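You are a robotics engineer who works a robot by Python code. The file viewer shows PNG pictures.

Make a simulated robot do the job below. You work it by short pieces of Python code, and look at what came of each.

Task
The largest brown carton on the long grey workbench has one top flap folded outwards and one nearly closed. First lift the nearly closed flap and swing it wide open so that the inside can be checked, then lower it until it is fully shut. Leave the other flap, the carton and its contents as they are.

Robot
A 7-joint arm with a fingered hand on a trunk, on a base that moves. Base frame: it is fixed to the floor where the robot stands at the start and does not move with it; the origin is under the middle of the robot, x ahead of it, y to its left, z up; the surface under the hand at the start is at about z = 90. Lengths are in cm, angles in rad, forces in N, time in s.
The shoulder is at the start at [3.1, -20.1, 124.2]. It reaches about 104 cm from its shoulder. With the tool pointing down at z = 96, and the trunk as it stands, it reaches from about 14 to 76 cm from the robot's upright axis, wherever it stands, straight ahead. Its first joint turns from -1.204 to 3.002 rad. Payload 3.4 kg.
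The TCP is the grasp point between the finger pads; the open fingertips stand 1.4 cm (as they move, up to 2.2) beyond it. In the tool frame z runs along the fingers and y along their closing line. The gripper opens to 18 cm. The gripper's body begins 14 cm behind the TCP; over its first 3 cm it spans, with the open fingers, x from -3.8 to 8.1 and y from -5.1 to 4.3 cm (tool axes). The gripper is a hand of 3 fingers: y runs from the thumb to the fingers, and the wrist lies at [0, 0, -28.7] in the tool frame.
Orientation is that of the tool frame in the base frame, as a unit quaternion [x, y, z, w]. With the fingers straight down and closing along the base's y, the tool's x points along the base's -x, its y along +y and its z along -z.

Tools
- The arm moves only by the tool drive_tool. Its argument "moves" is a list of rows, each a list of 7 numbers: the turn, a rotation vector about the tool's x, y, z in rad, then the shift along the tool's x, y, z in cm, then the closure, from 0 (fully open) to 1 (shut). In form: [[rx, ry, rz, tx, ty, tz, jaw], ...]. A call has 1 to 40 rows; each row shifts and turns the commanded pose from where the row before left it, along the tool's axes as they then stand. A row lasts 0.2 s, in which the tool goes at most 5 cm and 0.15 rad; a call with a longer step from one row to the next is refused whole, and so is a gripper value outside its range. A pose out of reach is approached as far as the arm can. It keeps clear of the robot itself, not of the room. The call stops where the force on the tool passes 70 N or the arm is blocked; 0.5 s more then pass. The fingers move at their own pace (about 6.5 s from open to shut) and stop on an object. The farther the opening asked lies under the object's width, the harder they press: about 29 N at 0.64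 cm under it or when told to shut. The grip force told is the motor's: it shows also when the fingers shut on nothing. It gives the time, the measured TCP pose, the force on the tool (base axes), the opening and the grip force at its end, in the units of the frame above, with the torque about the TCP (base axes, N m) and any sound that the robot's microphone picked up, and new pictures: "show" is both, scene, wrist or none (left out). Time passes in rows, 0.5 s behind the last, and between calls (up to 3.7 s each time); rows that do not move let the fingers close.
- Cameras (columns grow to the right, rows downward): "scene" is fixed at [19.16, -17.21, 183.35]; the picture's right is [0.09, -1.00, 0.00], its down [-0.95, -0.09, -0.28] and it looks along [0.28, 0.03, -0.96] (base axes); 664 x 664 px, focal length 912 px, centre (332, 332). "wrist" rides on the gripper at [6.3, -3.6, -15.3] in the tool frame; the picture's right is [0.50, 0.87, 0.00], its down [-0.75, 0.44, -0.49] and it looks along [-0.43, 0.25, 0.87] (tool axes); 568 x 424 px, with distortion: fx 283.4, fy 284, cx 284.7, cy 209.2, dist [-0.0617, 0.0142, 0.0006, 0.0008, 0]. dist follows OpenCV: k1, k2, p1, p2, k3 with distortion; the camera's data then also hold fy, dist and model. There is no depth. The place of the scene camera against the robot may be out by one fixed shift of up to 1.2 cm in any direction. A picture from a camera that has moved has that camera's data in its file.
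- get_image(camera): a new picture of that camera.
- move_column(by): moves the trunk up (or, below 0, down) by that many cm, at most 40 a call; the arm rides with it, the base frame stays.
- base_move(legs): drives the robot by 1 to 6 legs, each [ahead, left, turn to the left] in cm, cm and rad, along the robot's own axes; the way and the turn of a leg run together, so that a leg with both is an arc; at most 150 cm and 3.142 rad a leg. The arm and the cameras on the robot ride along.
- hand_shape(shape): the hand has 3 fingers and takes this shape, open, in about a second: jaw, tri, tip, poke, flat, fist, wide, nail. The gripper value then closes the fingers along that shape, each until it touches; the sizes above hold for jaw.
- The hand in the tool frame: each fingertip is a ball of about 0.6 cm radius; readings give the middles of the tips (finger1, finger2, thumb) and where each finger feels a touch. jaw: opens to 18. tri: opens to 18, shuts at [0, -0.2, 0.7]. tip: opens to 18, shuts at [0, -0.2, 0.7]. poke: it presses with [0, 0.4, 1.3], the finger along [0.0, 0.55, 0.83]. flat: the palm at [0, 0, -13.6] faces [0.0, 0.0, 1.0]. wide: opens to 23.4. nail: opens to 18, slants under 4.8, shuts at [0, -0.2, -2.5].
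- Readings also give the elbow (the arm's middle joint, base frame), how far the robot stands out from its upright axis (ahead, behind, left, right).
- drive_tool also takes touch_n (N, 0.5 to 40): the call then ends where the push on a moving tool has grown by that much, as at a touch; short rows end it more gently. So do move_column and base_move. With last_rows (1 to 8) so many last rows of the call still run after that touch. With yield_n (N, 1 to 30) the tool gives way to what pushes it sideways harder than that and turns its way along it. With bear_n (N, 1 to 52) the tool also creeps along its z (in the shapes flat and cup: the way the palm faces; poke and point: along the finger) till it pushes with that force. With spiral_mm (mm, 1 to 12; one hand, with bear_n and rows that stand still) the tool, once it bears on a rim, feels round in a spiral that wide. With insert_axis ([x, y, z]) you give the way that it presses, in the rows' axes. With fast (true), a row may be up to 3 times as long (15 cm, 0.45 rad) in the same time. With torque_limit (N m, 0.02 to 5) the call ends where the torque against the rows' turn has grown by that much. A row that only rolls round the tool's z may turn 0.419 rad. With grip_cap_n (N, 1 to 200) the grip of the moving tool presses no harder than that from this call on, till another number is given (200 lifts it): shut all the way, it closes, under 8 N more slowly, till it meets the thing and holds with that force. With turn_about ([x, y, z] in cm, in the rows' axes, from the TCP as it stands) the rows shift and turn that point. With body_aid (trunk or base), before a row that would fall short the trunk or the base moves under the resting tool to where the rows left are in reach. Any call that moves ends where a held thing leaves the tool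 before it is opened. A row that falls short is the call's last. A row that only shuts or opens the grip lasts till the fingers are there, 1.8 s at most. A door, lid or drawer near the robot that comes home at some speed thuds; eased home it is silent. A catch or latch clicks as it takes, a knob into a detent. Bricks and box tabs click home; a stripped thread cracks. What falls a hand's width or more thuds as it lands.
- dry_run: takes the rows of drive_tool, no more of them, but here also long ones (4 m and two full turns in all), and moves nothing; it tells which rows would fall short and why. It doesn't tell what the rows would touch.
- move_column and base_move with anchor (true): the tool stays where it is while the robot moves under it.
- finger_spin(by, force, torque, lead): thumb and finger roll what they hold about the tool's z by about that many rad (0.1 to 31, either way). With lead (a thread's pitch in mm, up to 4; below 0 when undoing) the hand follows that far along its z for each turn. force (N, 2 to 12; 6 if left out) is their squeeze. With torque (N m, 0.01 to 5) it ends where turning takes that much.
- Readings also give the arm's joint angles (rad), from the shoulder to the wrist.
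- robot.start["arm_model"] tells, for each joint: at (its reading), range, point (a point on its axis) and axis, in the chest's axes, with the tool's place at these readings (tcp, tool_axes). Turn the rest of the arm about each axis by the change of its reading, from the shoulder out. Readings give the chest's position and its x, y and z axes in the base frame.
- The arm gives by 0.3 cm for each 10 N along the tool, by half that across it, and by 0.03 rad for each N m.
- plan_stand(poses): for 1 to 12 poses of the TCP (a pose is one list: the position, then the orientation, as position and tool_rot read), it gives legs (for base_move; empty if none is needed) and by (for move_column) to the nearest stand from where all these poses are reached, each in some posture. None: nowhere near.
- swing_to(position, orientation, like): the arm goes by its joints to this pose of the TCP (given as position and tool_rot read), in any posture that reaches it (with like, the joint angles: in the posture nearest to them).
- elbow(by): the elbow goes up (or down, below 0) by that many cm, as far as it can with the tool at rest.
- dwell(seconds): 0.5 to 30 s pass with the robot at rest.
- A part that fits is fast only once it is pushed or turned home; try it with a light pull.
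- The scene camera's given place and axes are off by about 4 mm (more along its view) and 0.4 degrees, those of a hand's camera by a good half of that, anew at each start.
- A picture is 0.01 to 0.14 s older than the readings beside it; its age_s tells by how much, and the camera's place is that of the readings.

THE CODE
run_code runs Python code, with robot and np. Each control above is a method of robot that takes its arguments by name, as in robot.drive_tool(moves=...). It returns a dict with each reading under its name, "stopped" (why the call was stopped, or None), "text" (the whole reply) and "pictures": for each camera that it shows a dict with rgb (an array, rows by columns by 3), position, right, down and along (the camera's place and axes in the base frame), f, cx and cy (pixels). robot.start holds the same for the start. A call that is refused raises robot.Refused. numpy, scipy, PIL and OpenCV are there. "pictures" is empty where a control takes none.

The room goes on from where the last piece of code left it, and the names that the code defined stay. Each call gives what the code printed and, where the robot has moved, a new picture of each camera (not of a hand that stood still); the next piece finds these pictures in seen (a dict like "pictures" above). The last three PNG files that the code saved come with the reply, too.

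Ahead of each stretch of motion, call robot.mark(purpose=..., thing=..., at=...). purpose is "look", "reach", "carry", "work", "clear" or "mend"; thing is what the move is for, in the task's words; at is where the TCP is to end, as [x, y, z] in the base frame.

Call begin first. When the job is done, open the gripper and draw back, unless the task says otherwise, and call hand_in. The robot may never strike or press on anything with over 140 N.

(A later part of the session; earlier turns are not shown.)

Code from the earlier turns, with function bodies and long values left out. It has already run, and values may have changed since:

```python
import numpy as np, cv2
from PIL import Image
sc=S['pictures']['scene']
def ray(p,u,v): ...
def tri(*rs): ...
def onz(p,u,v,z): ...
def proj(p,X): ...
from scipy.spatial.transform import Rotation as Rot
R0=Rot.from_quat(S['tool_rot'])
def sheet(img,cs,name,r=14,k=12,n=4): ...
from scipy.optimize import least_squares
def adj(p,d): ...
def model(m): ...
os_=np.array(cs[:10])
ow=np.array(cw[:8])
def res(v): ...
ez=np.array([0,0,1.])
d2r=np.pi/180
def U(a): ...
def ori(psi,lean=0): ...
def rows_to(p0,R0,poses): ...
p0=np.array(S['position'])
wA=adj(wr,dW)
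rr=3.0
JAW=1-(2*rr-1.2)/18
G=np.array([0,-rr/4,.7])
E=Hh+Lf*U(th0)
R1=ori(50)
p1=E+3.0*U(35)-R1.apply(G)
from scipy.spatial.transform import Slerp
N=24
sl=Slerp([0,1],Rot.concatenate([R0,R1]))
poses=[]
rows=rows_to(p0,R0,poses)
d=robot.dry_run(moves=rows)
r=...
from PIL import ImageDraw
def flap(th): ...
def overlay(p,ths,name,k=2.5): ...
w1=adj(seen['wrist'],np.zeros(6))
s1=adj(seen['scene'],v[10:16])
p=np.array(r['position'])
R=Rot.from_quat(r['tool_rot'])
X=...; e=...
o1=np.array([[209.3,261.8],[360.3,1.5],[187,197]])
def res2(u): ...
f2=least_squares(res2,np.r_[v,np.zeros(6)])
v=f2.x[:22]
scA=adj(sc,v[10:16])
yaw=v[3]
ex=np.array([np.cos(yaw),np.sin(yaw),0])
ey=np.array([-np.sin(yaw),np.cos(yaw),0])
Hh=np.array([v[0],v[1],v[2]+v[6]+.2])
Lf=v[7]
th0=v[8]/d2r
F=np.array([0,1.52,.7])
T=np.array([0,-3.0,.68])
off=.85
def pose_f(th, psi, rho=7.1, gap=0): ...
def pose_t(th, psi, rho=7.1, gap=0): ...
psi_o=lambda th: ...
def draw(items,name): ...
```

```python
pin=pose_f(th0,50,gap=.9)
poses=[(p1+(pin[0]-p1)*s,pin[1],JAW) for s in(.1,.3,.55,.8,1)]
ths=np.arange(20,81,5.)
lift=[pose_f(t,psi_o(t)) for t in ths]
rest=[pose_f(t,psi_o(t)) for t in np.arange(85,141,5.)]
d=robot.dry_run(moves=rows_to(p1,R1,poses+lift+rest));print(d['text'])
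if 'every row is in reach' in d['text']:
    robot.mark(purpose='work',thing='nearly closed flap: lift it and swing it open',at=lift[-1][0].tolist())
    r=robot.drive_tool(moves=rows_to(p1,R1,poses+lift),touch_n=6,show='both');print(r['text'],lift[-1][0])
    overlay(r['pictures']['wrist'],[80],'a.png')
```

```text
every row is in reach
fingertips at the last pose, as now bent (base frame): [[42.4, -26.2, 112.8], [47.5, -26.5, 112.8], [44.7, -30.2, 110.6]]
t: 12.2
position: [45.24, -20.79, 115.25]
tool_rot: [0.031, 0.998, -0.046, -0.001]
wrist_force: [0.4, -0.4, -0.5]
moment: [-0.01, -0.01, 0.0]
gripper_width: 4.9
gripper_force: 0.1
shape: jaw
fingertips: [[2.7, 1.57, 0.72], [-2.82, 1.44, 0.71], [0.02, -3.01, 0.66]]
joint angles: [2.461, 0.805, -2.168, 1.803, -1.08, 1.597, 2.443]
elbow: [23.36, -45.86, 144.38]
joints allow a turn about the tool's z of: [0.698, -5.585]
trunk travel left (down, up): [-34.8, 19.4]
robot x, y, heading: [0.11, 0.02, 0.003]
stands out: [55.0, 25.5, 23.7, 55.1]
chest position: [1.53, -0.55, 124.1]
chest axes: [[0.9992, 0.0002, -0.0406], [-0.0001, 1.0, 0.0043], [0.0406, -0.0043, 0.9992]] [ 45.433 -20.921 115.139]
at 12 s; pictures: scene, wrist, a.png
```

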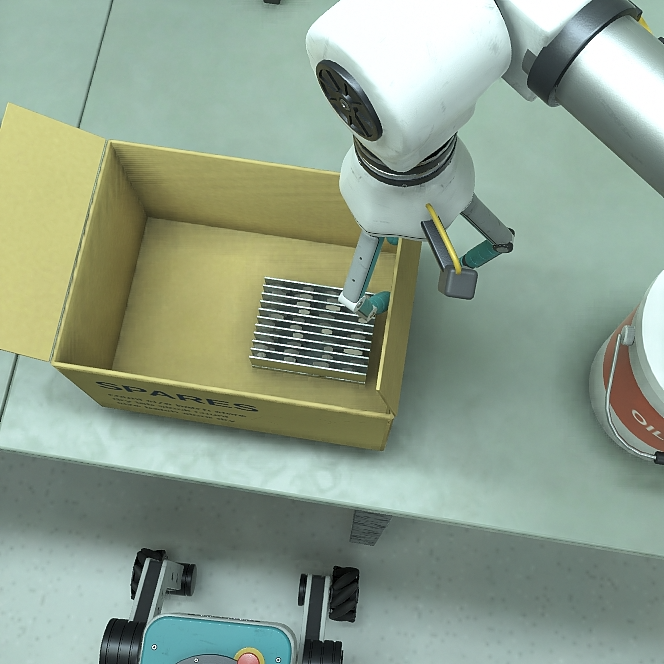

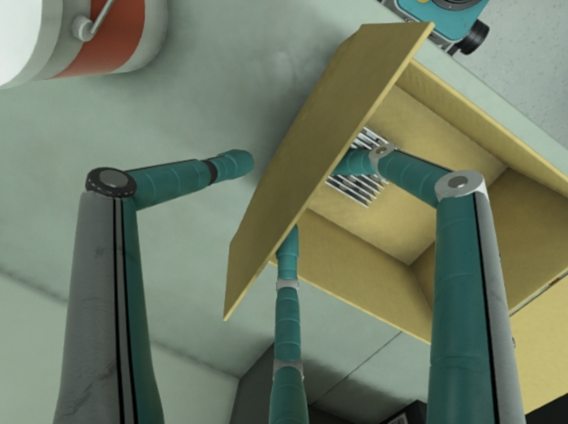

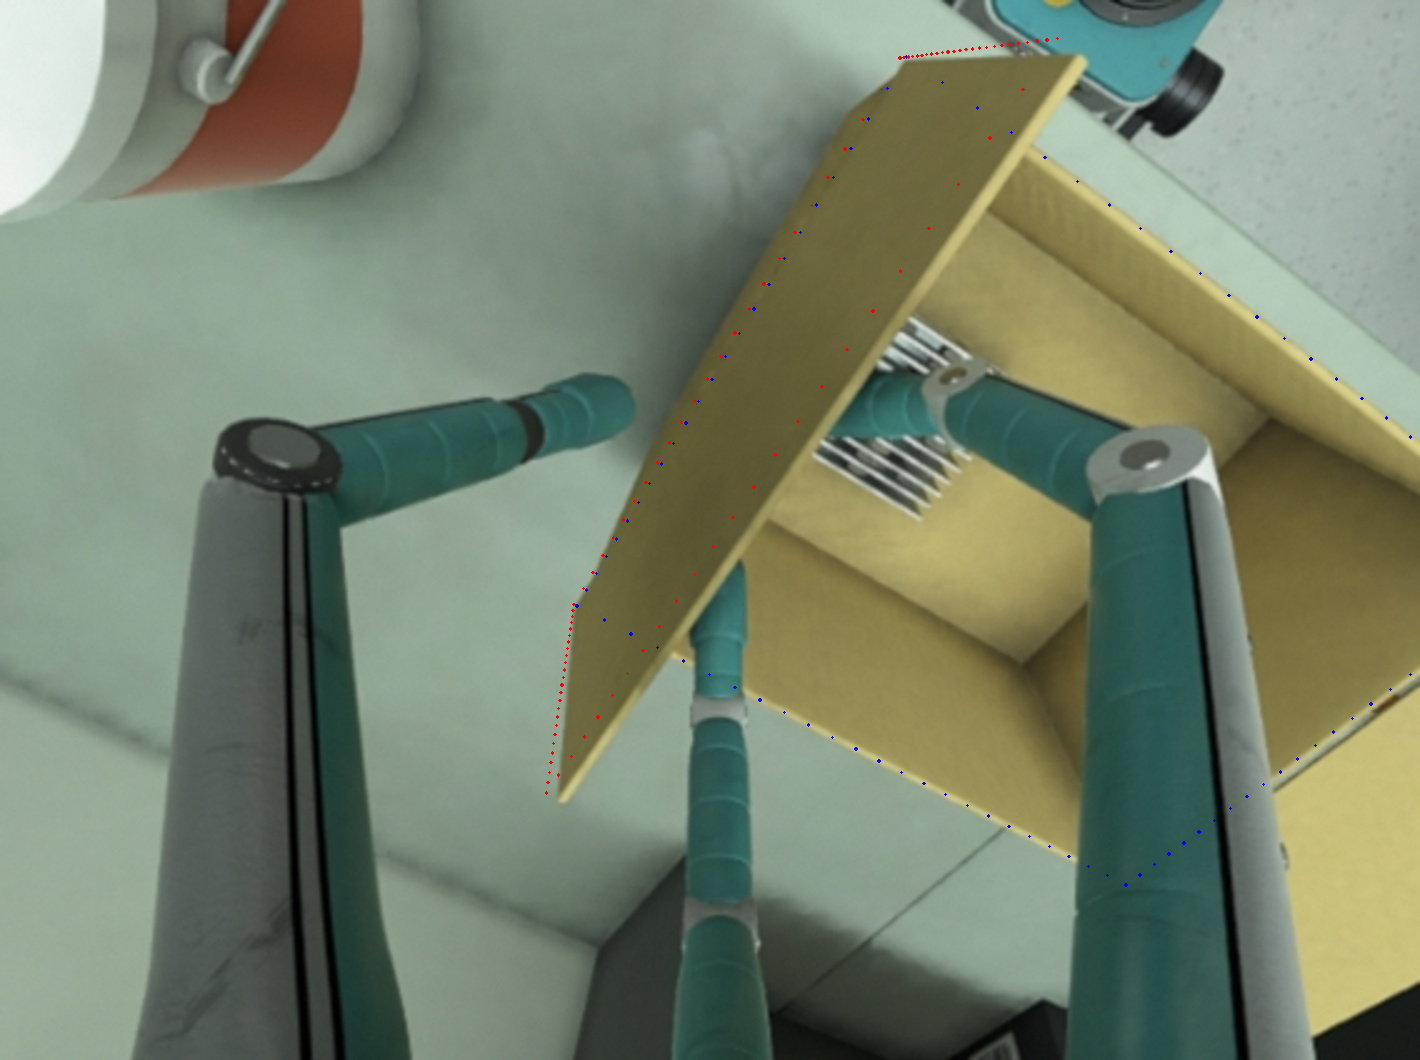

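```python
cur=lift[-1]
rest=[pose_f(t,85+(t-80)*30/65) for t in list(np.arange(85,141,5.))+[143.5,145]]
d=robot.dry_run(moves=rows_to(cur[0],cur[1],rest));print(d['text'])
if 'every row is in reach' in d['text']:
    robot.mark(purpose='work',thing='flap: swing it wide open',at=rest[-1][0].tolist())
    r=robot.drive_tool(moves=rows_to(cur[0],cur[1],rest),touch_n=5,show='both');print(r['text'],rest[-1][0]);cur=rest[-1]
    overlay(r['pictures']['wrist'],[141],'a.png');overlay(adj(r['pictures']['scene'],v[10:16]),[141],'b.png',2)
```

```text
every row is in reach
fingertips at the last pose, as now bent (base frame): [[42.2, -26.6, 112.4], [47.6, -26.9, 112.4], [44.7, -30.8, 110.5]]
t: 16.2
position: [44.79, -28.47, 112.35]
tool_rot: [0.031, 0.976, 0.217, 0.007]
wrist_force: [-0.2, 0.5, -0.1]
moment: [0.01, -0.01, 0.04]
gripper_width: 4.9
gripper_force: 0.1
shape: jaw
fingertips: [[2.7, 1.62, 0.69], [-2.65, 1.54, 0.71], [0.02, -3.01, 0.66]]
joint angles: [2.363, 1.321, -2.14, 1.778, -0.988, 1.494, 2.063]
elbow: [13.14, -56.84, 131.03]
joints allow a turn about the tool's z of: [1.047, -5.061]
trunk travel left (down, up): [-34.8, 19.4]
robot x, y, heading: [0.11, 0.02, 0.003]
stands out: [51.7, 25.5, 23.7, 64.8]
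chest position: [1.35, -0.79, 124.1]
chest axes: [[0.9992, 0.0002, -0.04], [0.0, 1.0, 0.0057], [0.04, -0.0057, 0.9992]] [ 44.943 -28.524 112.225]
at 16 s; pictures: scene, wrist, a.png, b.png
```

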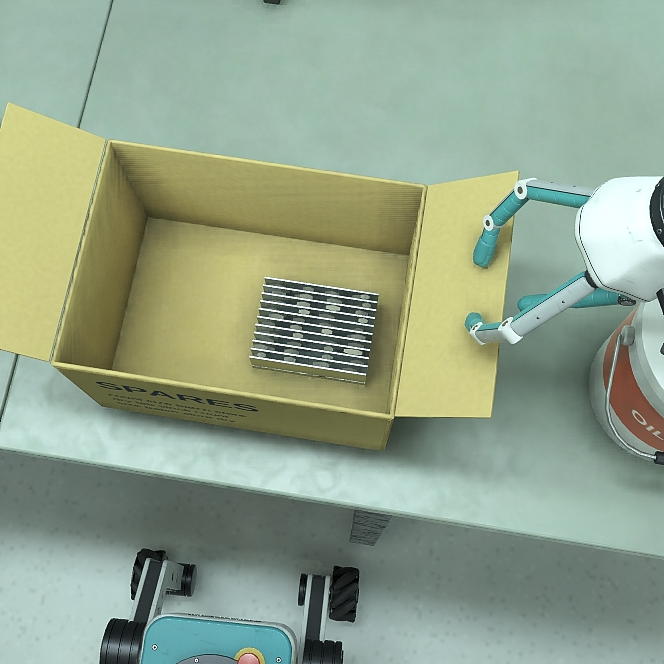

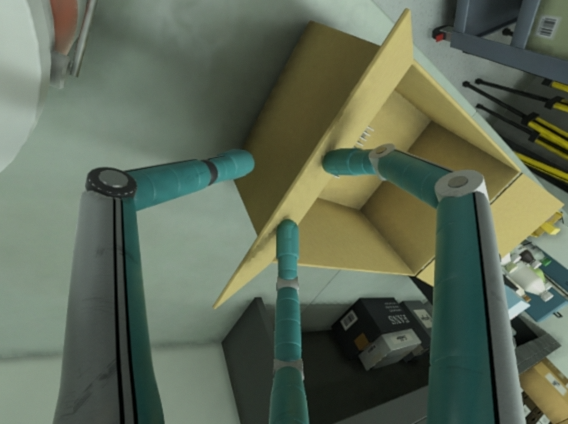

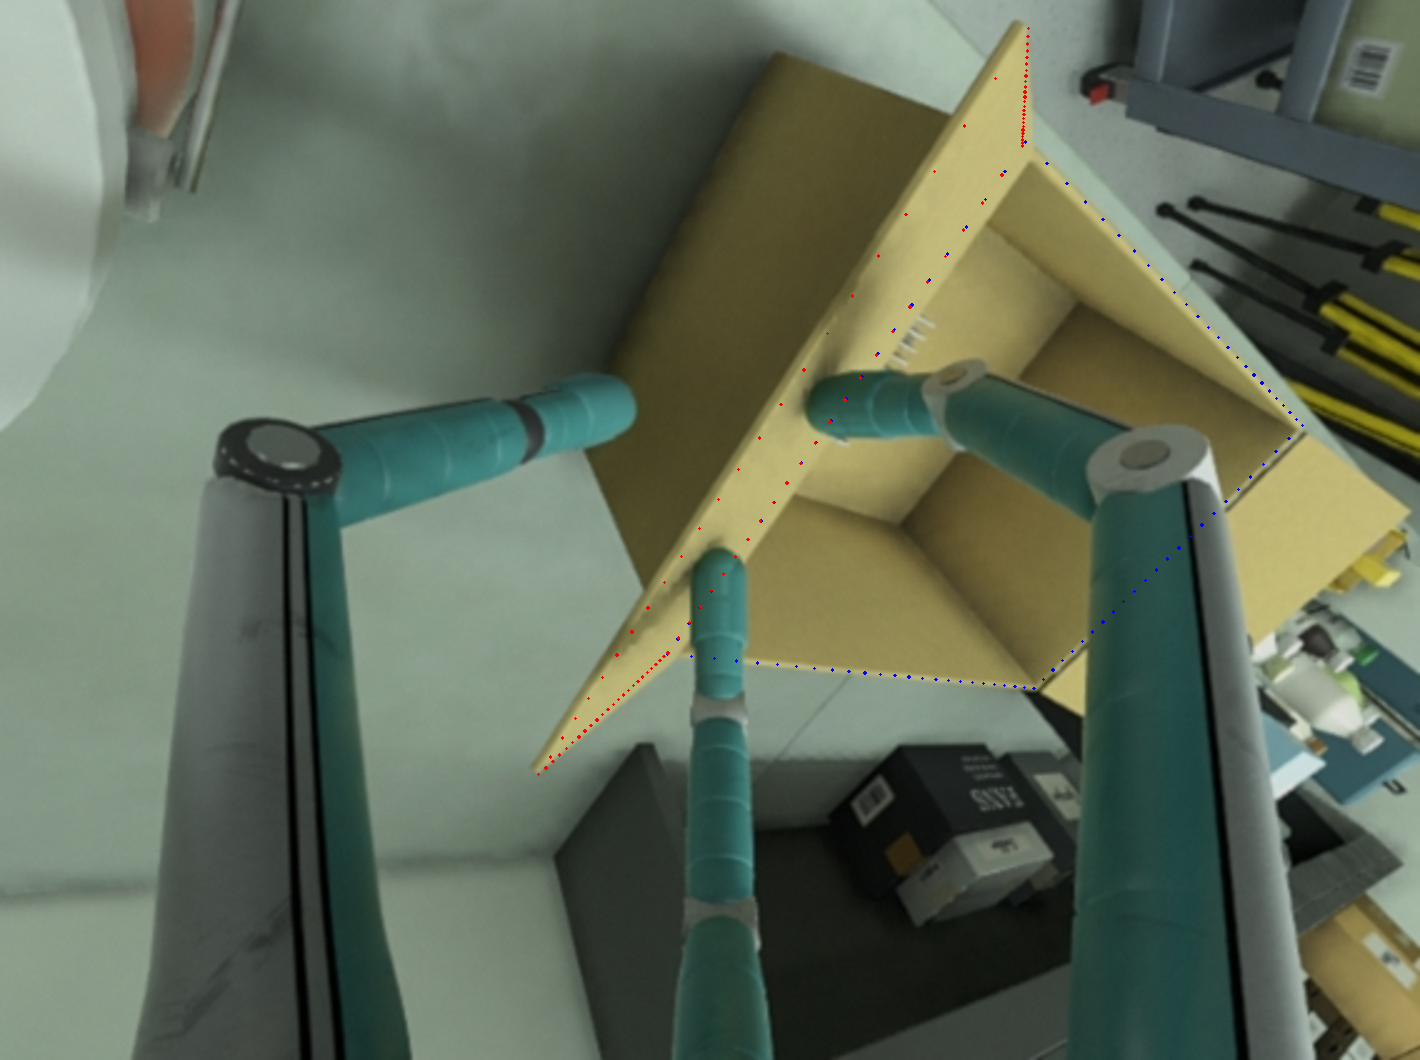

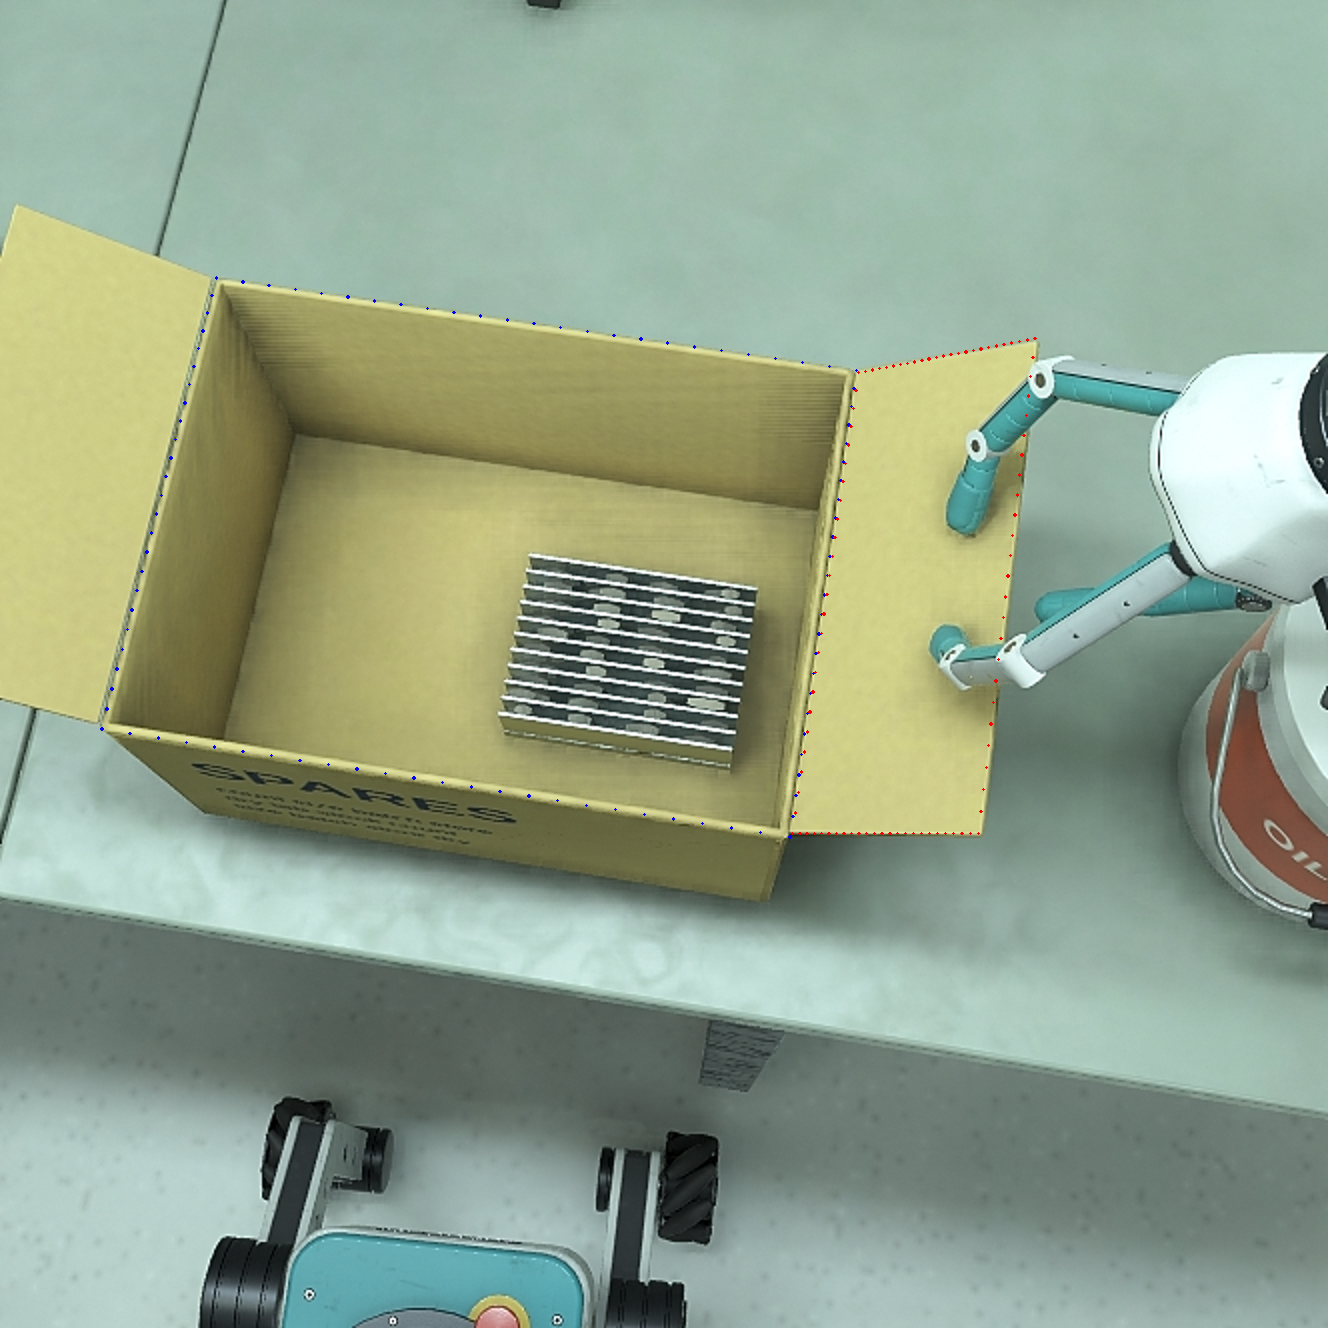

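```python
q=pose_t(142,115,gap=1.0)
poses=[(cur[0]+(q[0]-cur[0])*s+.5*np.sin(np.pi*s)*U(52),q[1],JAW) for s in(.12,.4,.7,.92,1)]
robot.mark(purpose='reach',thing='outer face of the open flap',at=q[0].tolist())
r=robot.drive_tool(moves=rows_to(cur[0],cur[1],poses+[q]*5),show='both');print(r['text']);cur=q
overlay(r['pictures']['wrist'],[142],'a.png');overlay(adj(r['pictures']['scene'],v[10:16]),[142],'b.png',2)
```

```text
t: 18.3
position: [45.07, -25.61, 112.35]
tool_rot: [0.03, 0.976, 0.216, 0.007]
wrist_force: [0.5, -0.2, -0.7]
mean force: [-0.05, -0.03, 0.13]
moment: [0.01, -0.03, 0.02]
gripper_width: 4.9
gripper_force: 0.0
shape: jaw
fingertips: [[2.72, 1.5, 0.73], [-2.71, 1.49, 0.71], [0.02, -3.01, 0.66]]
joint angles: [2.342, 1.278, -2.124, 1.813, -0.979, 1.445, 2.119]
elbow: [14.67, -55.89, 132.07]
joints allow a turn about the tool's z of: [0.873, -5.061]
trunk travel left (down, up): [-34.8, 19.4]
robot x, y, heading: [0.11, 0.02, 0.003]
stands out: [52.0, 25.5, 23.7, 64.5]
chest position: [1.36, -0.8, 124.1]
chest axes: [[0.9992, 0.0002, -0.04], [0.0, 1.0, 0.0057], [0.04, -0.0057, 0.9992]]
at 18 s; pictures: scene, wrist, a.png, b.png
```

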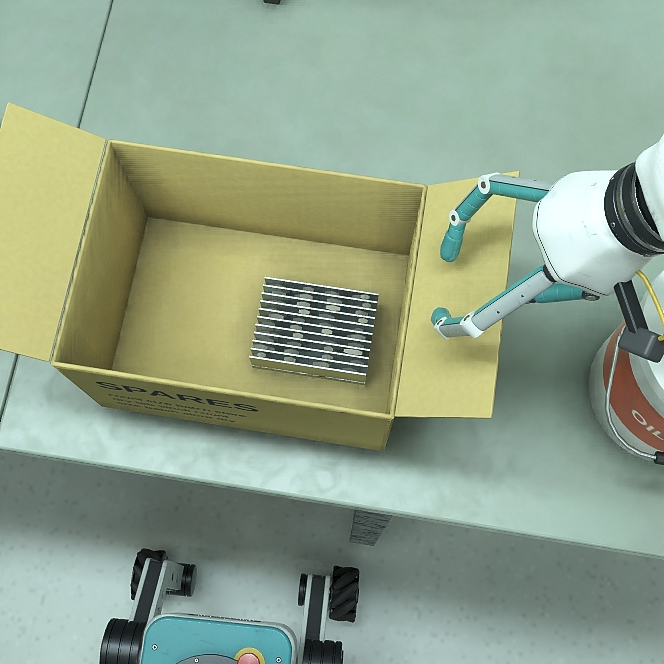

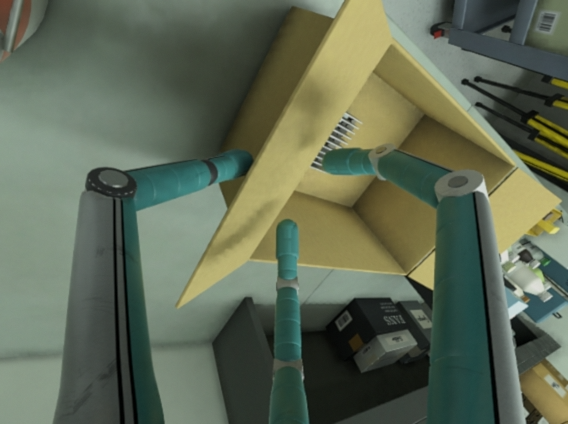

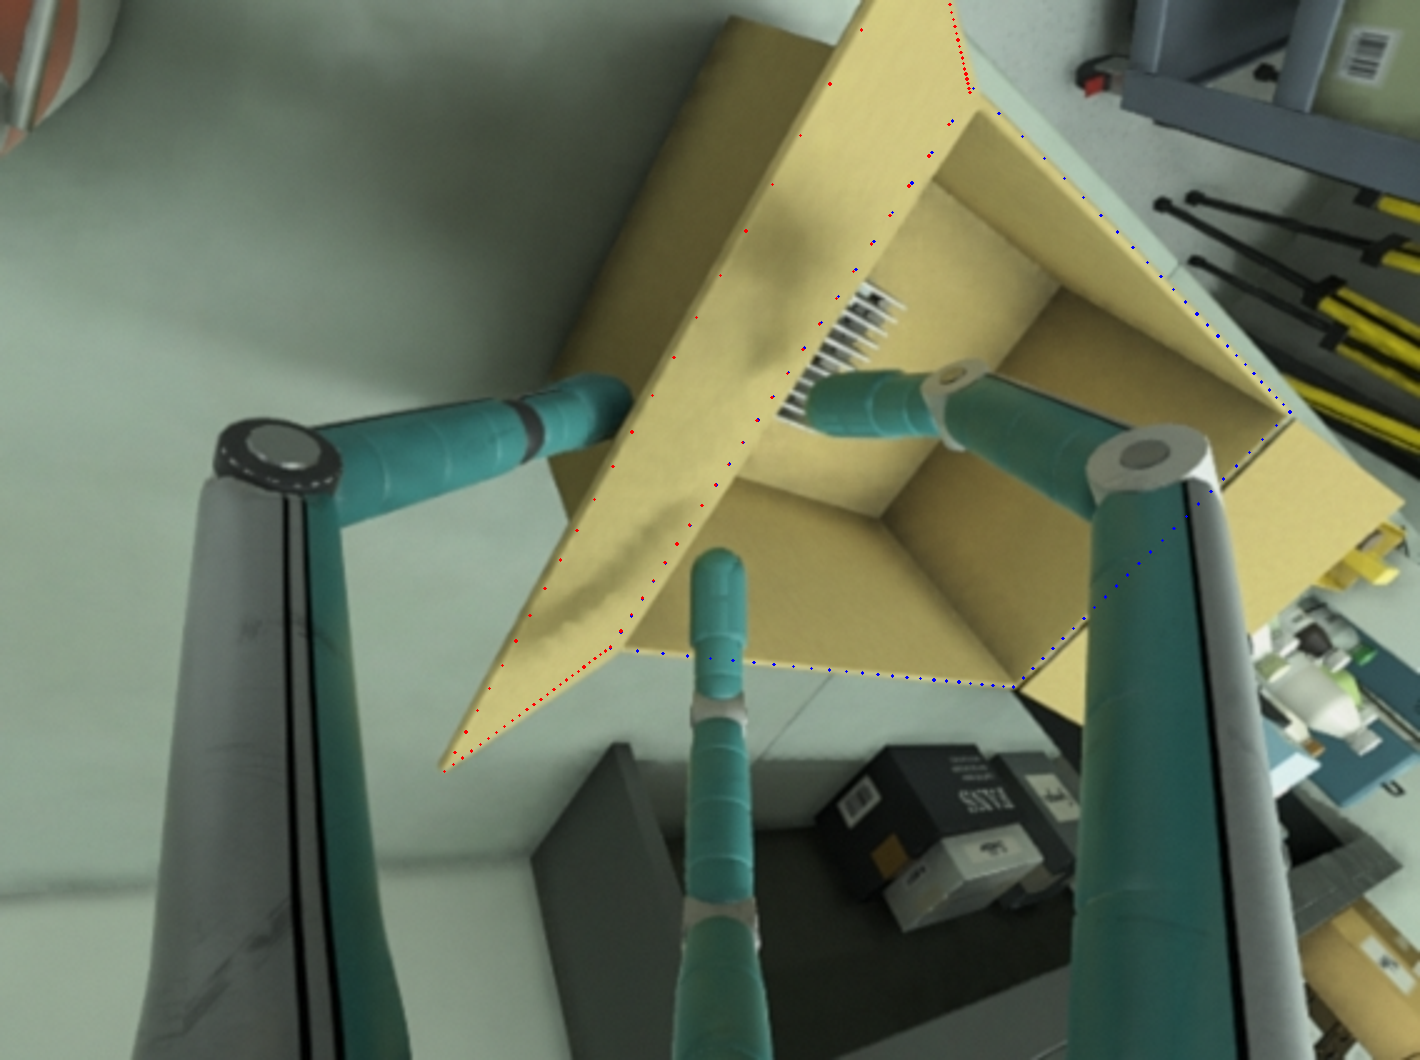

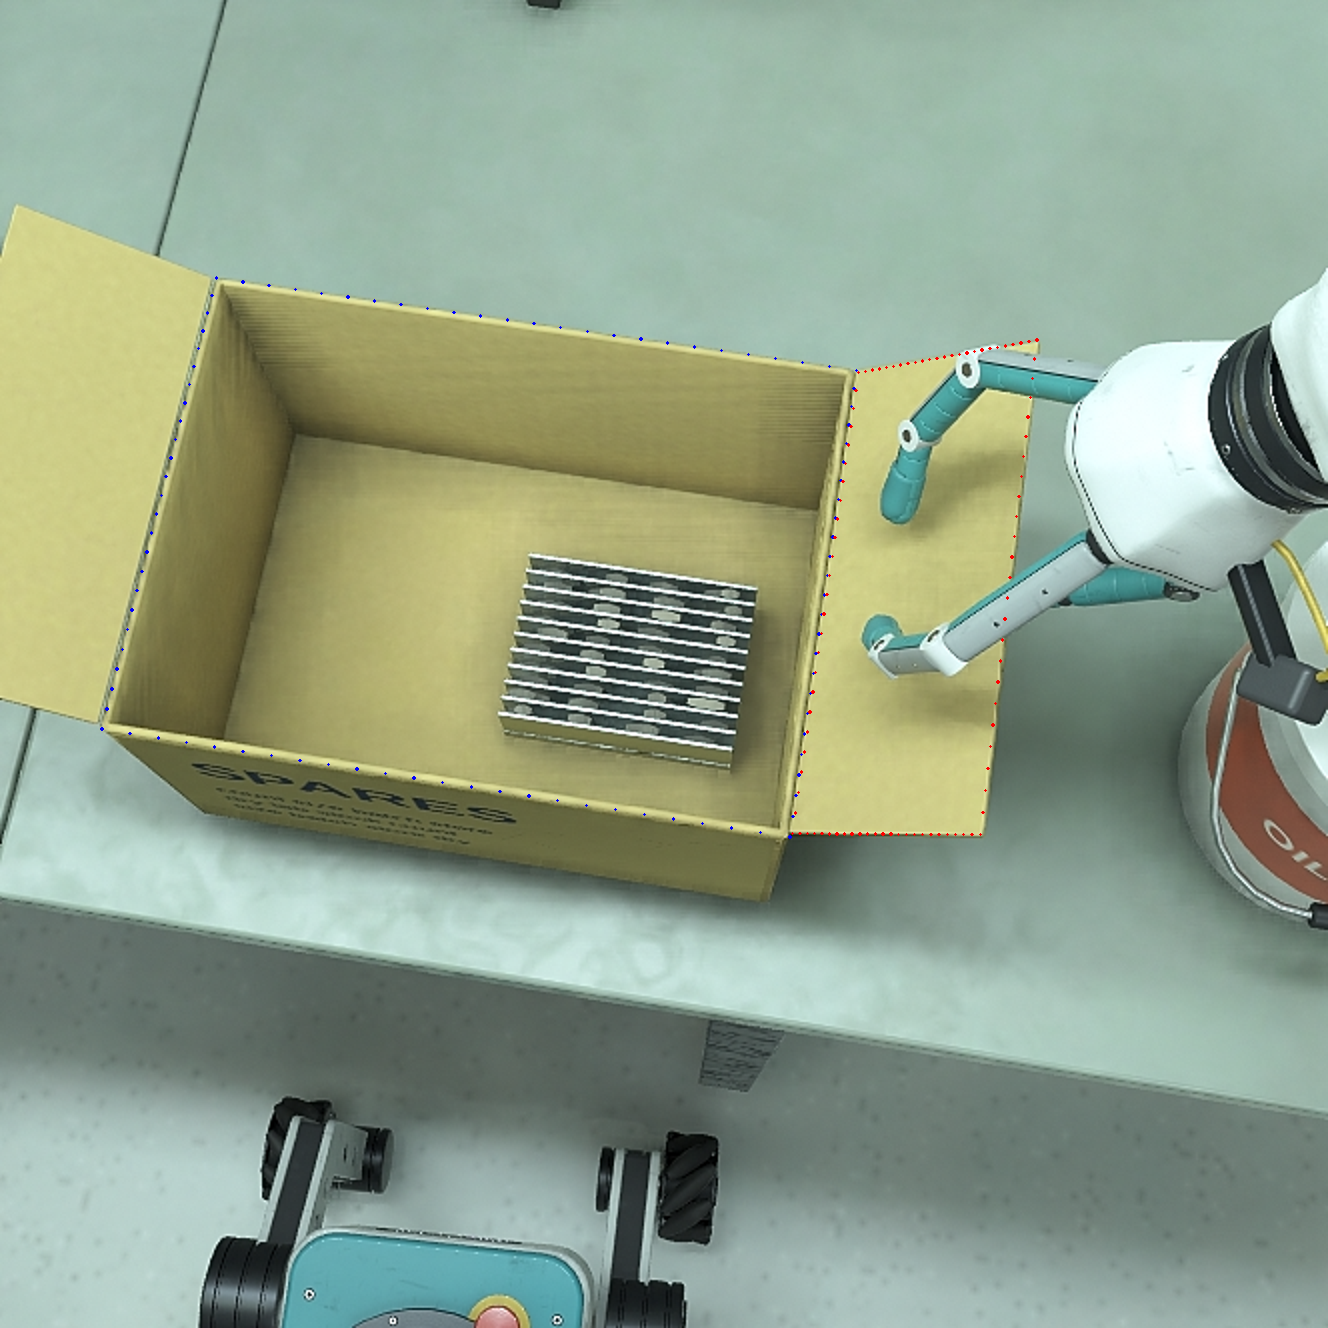

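```python
psi_c=lambda t:78+(t)*(115-78)/142
cl=[pose_t(142,115,gap=.7),pose_t(142,115,gap=.2)]+[pose_t(t,psi_c(t)) for t in list(np.arange(138,11,-6.))+[8,6]]
d=robot.dry_run(moves=rows_to(cur[0],cur[1],cl+[pose_t(-4,psi_c(0))]));print(d['text'])
if 'every row is in reach' in d['text']:
    robot.mark(purpose='work',thing='flap: lower it until fully shut',at=pose_t(0,psi_c(0))[0].tolist())
    r=robot.drive_tool(moves=rows_to(cur[0],cur[1],cl),touch_n=5,show='both');print(r['text'],cl[-1][0]);cur=cl[-1]
    overlay(r['pictures']['wrist'],[6],'a.png');overlay(adj(r['pictures']['scene'],v[10:16]),[6],'b.png',2)
```

```text
every row is in reach
fingertips at the last pose, as now bent (base frame): [[43.3, -9.7, 107.0], [48.7, -10.1, 107.0], [45.7, -14.3, 108.0]]
t: 26.4
position: [45.86, -11.49, 109.4]
tool_rot: [0.031, 0.996, -0.089, -0.001]
wrist_force: [0.3, 0.6, 0.2]
moment: [-0.01, 0.0, 0.01]
gripper_width: 4.87
gripper_force: 0.0
shape: jaw
fingertips: [[2.72, 1.5, 0.73], [-2.71, 1.49, 0.71], [0.02, -3.01, 0.66]]
touch: [-, -, [0.19, -3.09, 1.36]]
joint angles: [2.318, 0.532, -2.131, 1.785, -1.096, 1.487, 2.658]
elbow: [30.52, -37.09, 145.4]
joints allow a turn about the tool's z of: [0.524, -5.76]
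trunk travel left (down, up): [-34.8, 19.4]
robot x, y, heading: [0.11, 0.02, 0.003]
stands out: [56.8, 25.5, 23.7, 46.0]
chest position: [1.57, -0.47, 124.13]
chest axes: [[0.9992, 0.0001, -0.0408], [0.0, 1.0, 0.0034], [0.0408, -0.0034, 0.9992]] [ 46.04  -11.511 109.177]
at 26 s; pictures: scene, wrist, a.png, b.png
```

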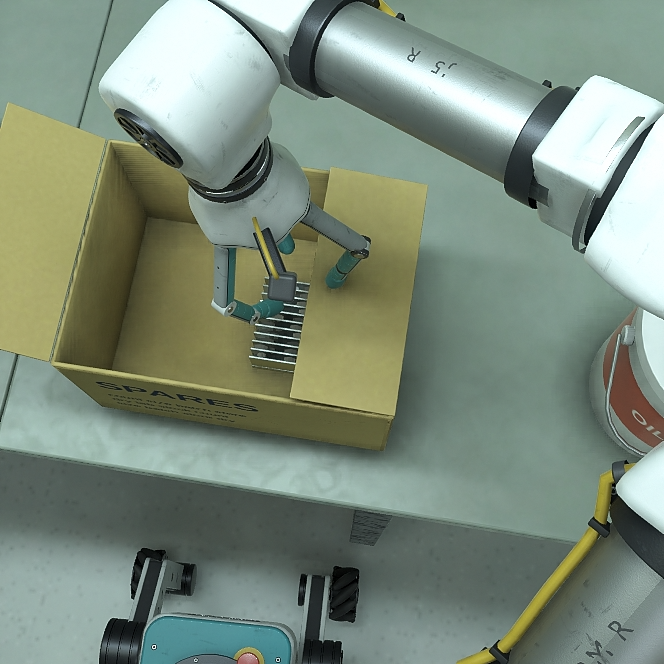

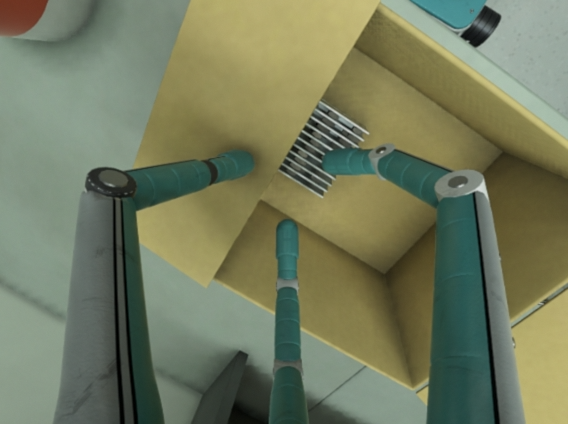

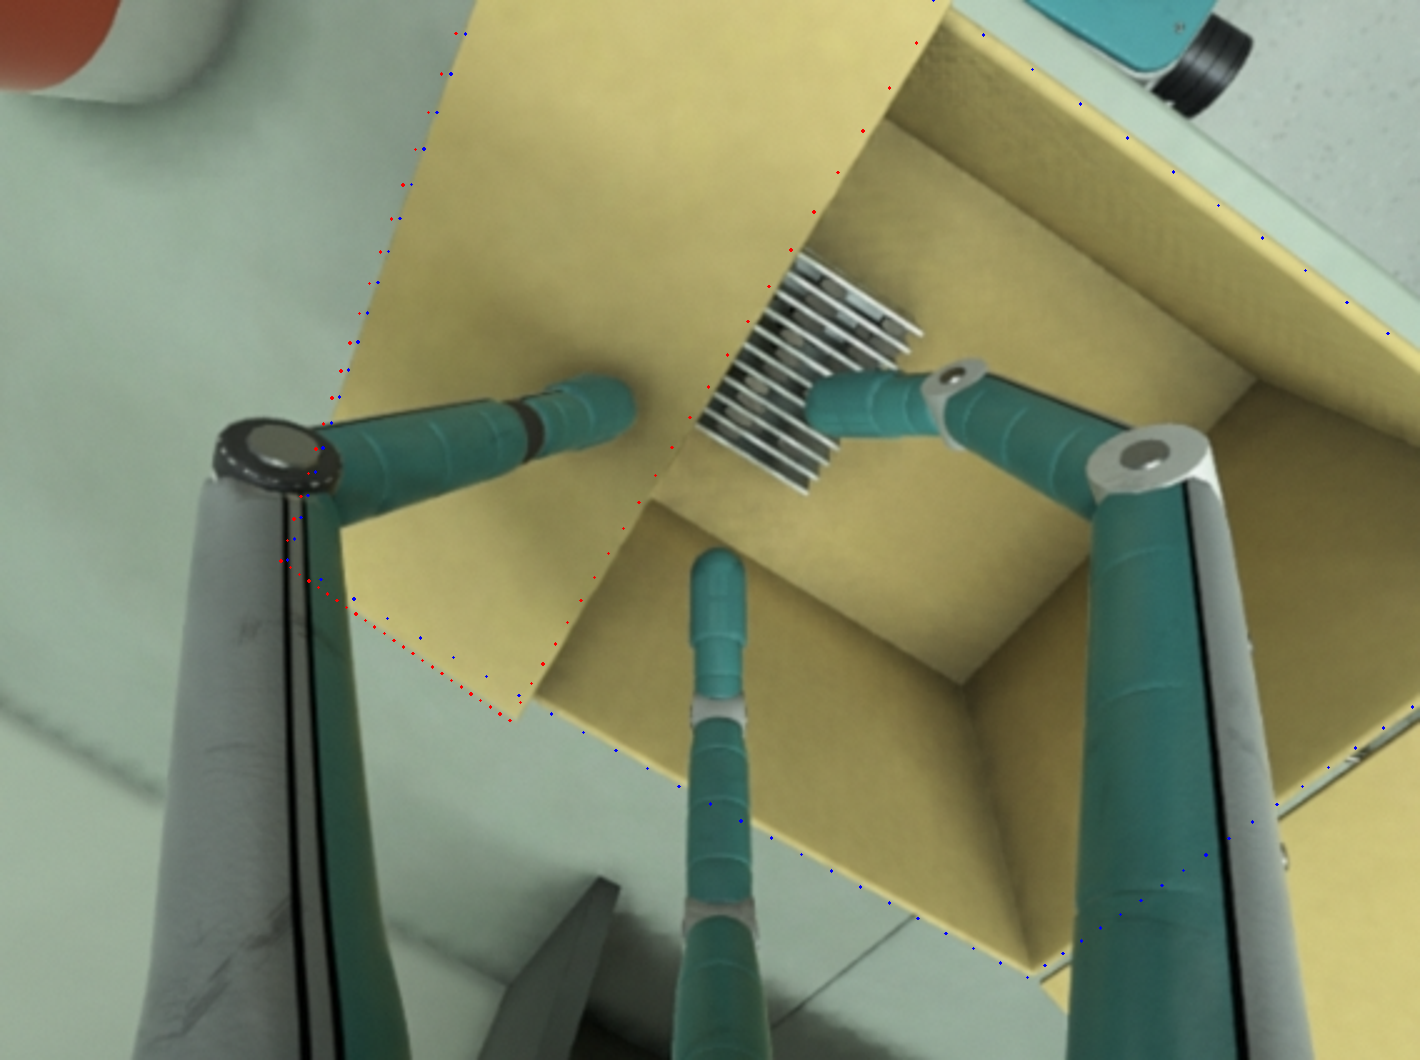

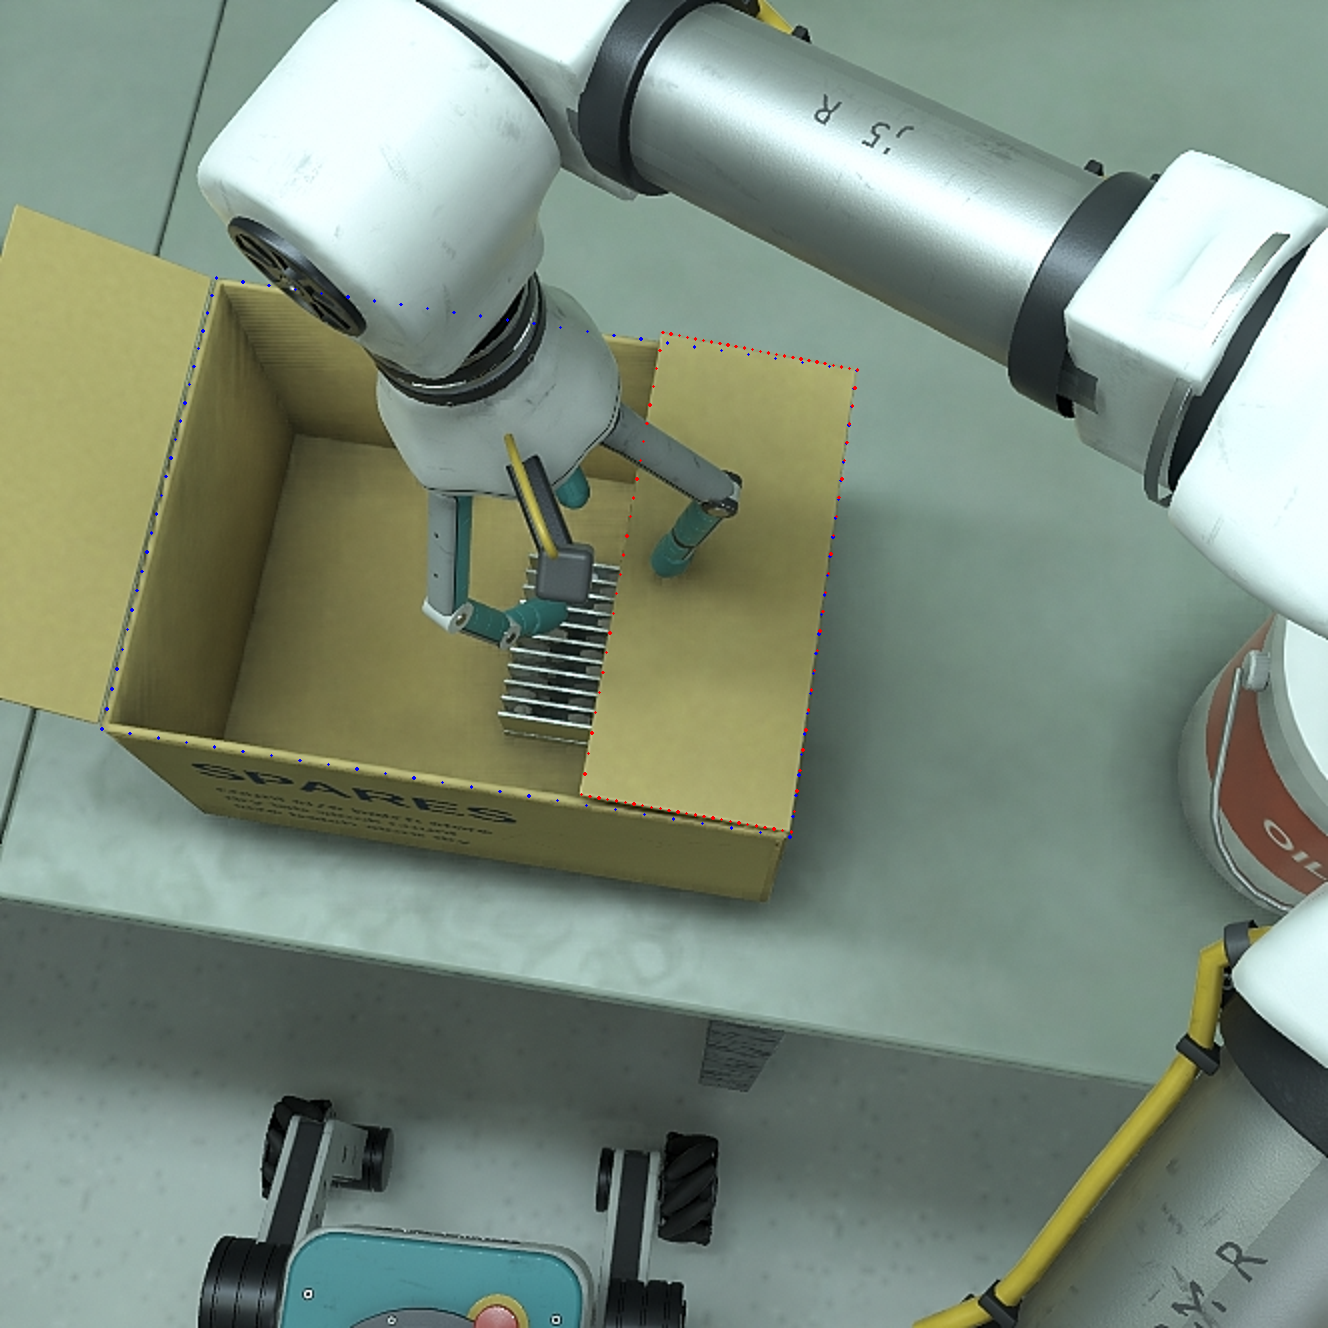

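```python
dn=[(cur[0]-ez*.1*i,cur[1],JAW) for i in range(1,10)]
r=robot.drive_tool(moves=rows_to(cur[0],cur[1],dn+[dn[-1]]*3),touch_n=2,show='both');print(r['text'],r['stopped'],dn[-1][0])
overlay(r['pictures']['wrist'],[0],'a.png')
Image.fromarray(r['pictures']['scene']['rgb']).crop((240,150,460,460)).resize((880,1240),Image.LANCZOS).save('b.png')
```

```text
t: 28.6
position: [45.82, -11.41, 108.68]
tool_rot: [0.032, 0.995, -0.09, -0.001]
wrist_force: [0.2, 0.9, 0.2]
moment: [-0.04, 0.0, 0.02]
gripper_width: 4.9
gripper_force: 0.0
shape: jaw
fingertips: [[2.72, 1.5, 0.73], [-2.71, 1.49, 0.71], [0.02, -3.01, 0.66]]
touch: [-, -, [0.12, -3.22, 1.41]]
joint angles: [2.307, 0.531, -2.135, 1.789, -1.105, 1.477, 2.663]
elbow: [30.61, -37.07, 144.91]
joints allow a turn about the tool's z of: [0.524, -5.76]
trunk travel left (down, up): [-34.8, 19.5]
robot x, y, heading: [0.11, 0.02, 0.003]
stands out: [56.8, 25.5, 23.7, 45.9]
chest position: [1.55, -0.47, 124.13]
chest axes: [[0.9992, 0.0001, -0.0406], [0.0, 1.0, 0.0034], [0.0406, -0.0034, 0.9992]]
stopped in row 9: the force on the tool changed by as much as was asked; the commanded pose now lies on the row's line, as far along as the tool got stopped in row 9: the force on the tool changed by as much as was asked; the commanded pose now lies on the row's line, as far along as the tool got [ 46.04  -11.511 108.277]
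at 29 s; pictures: scene, wrist, a.png, b.png
```

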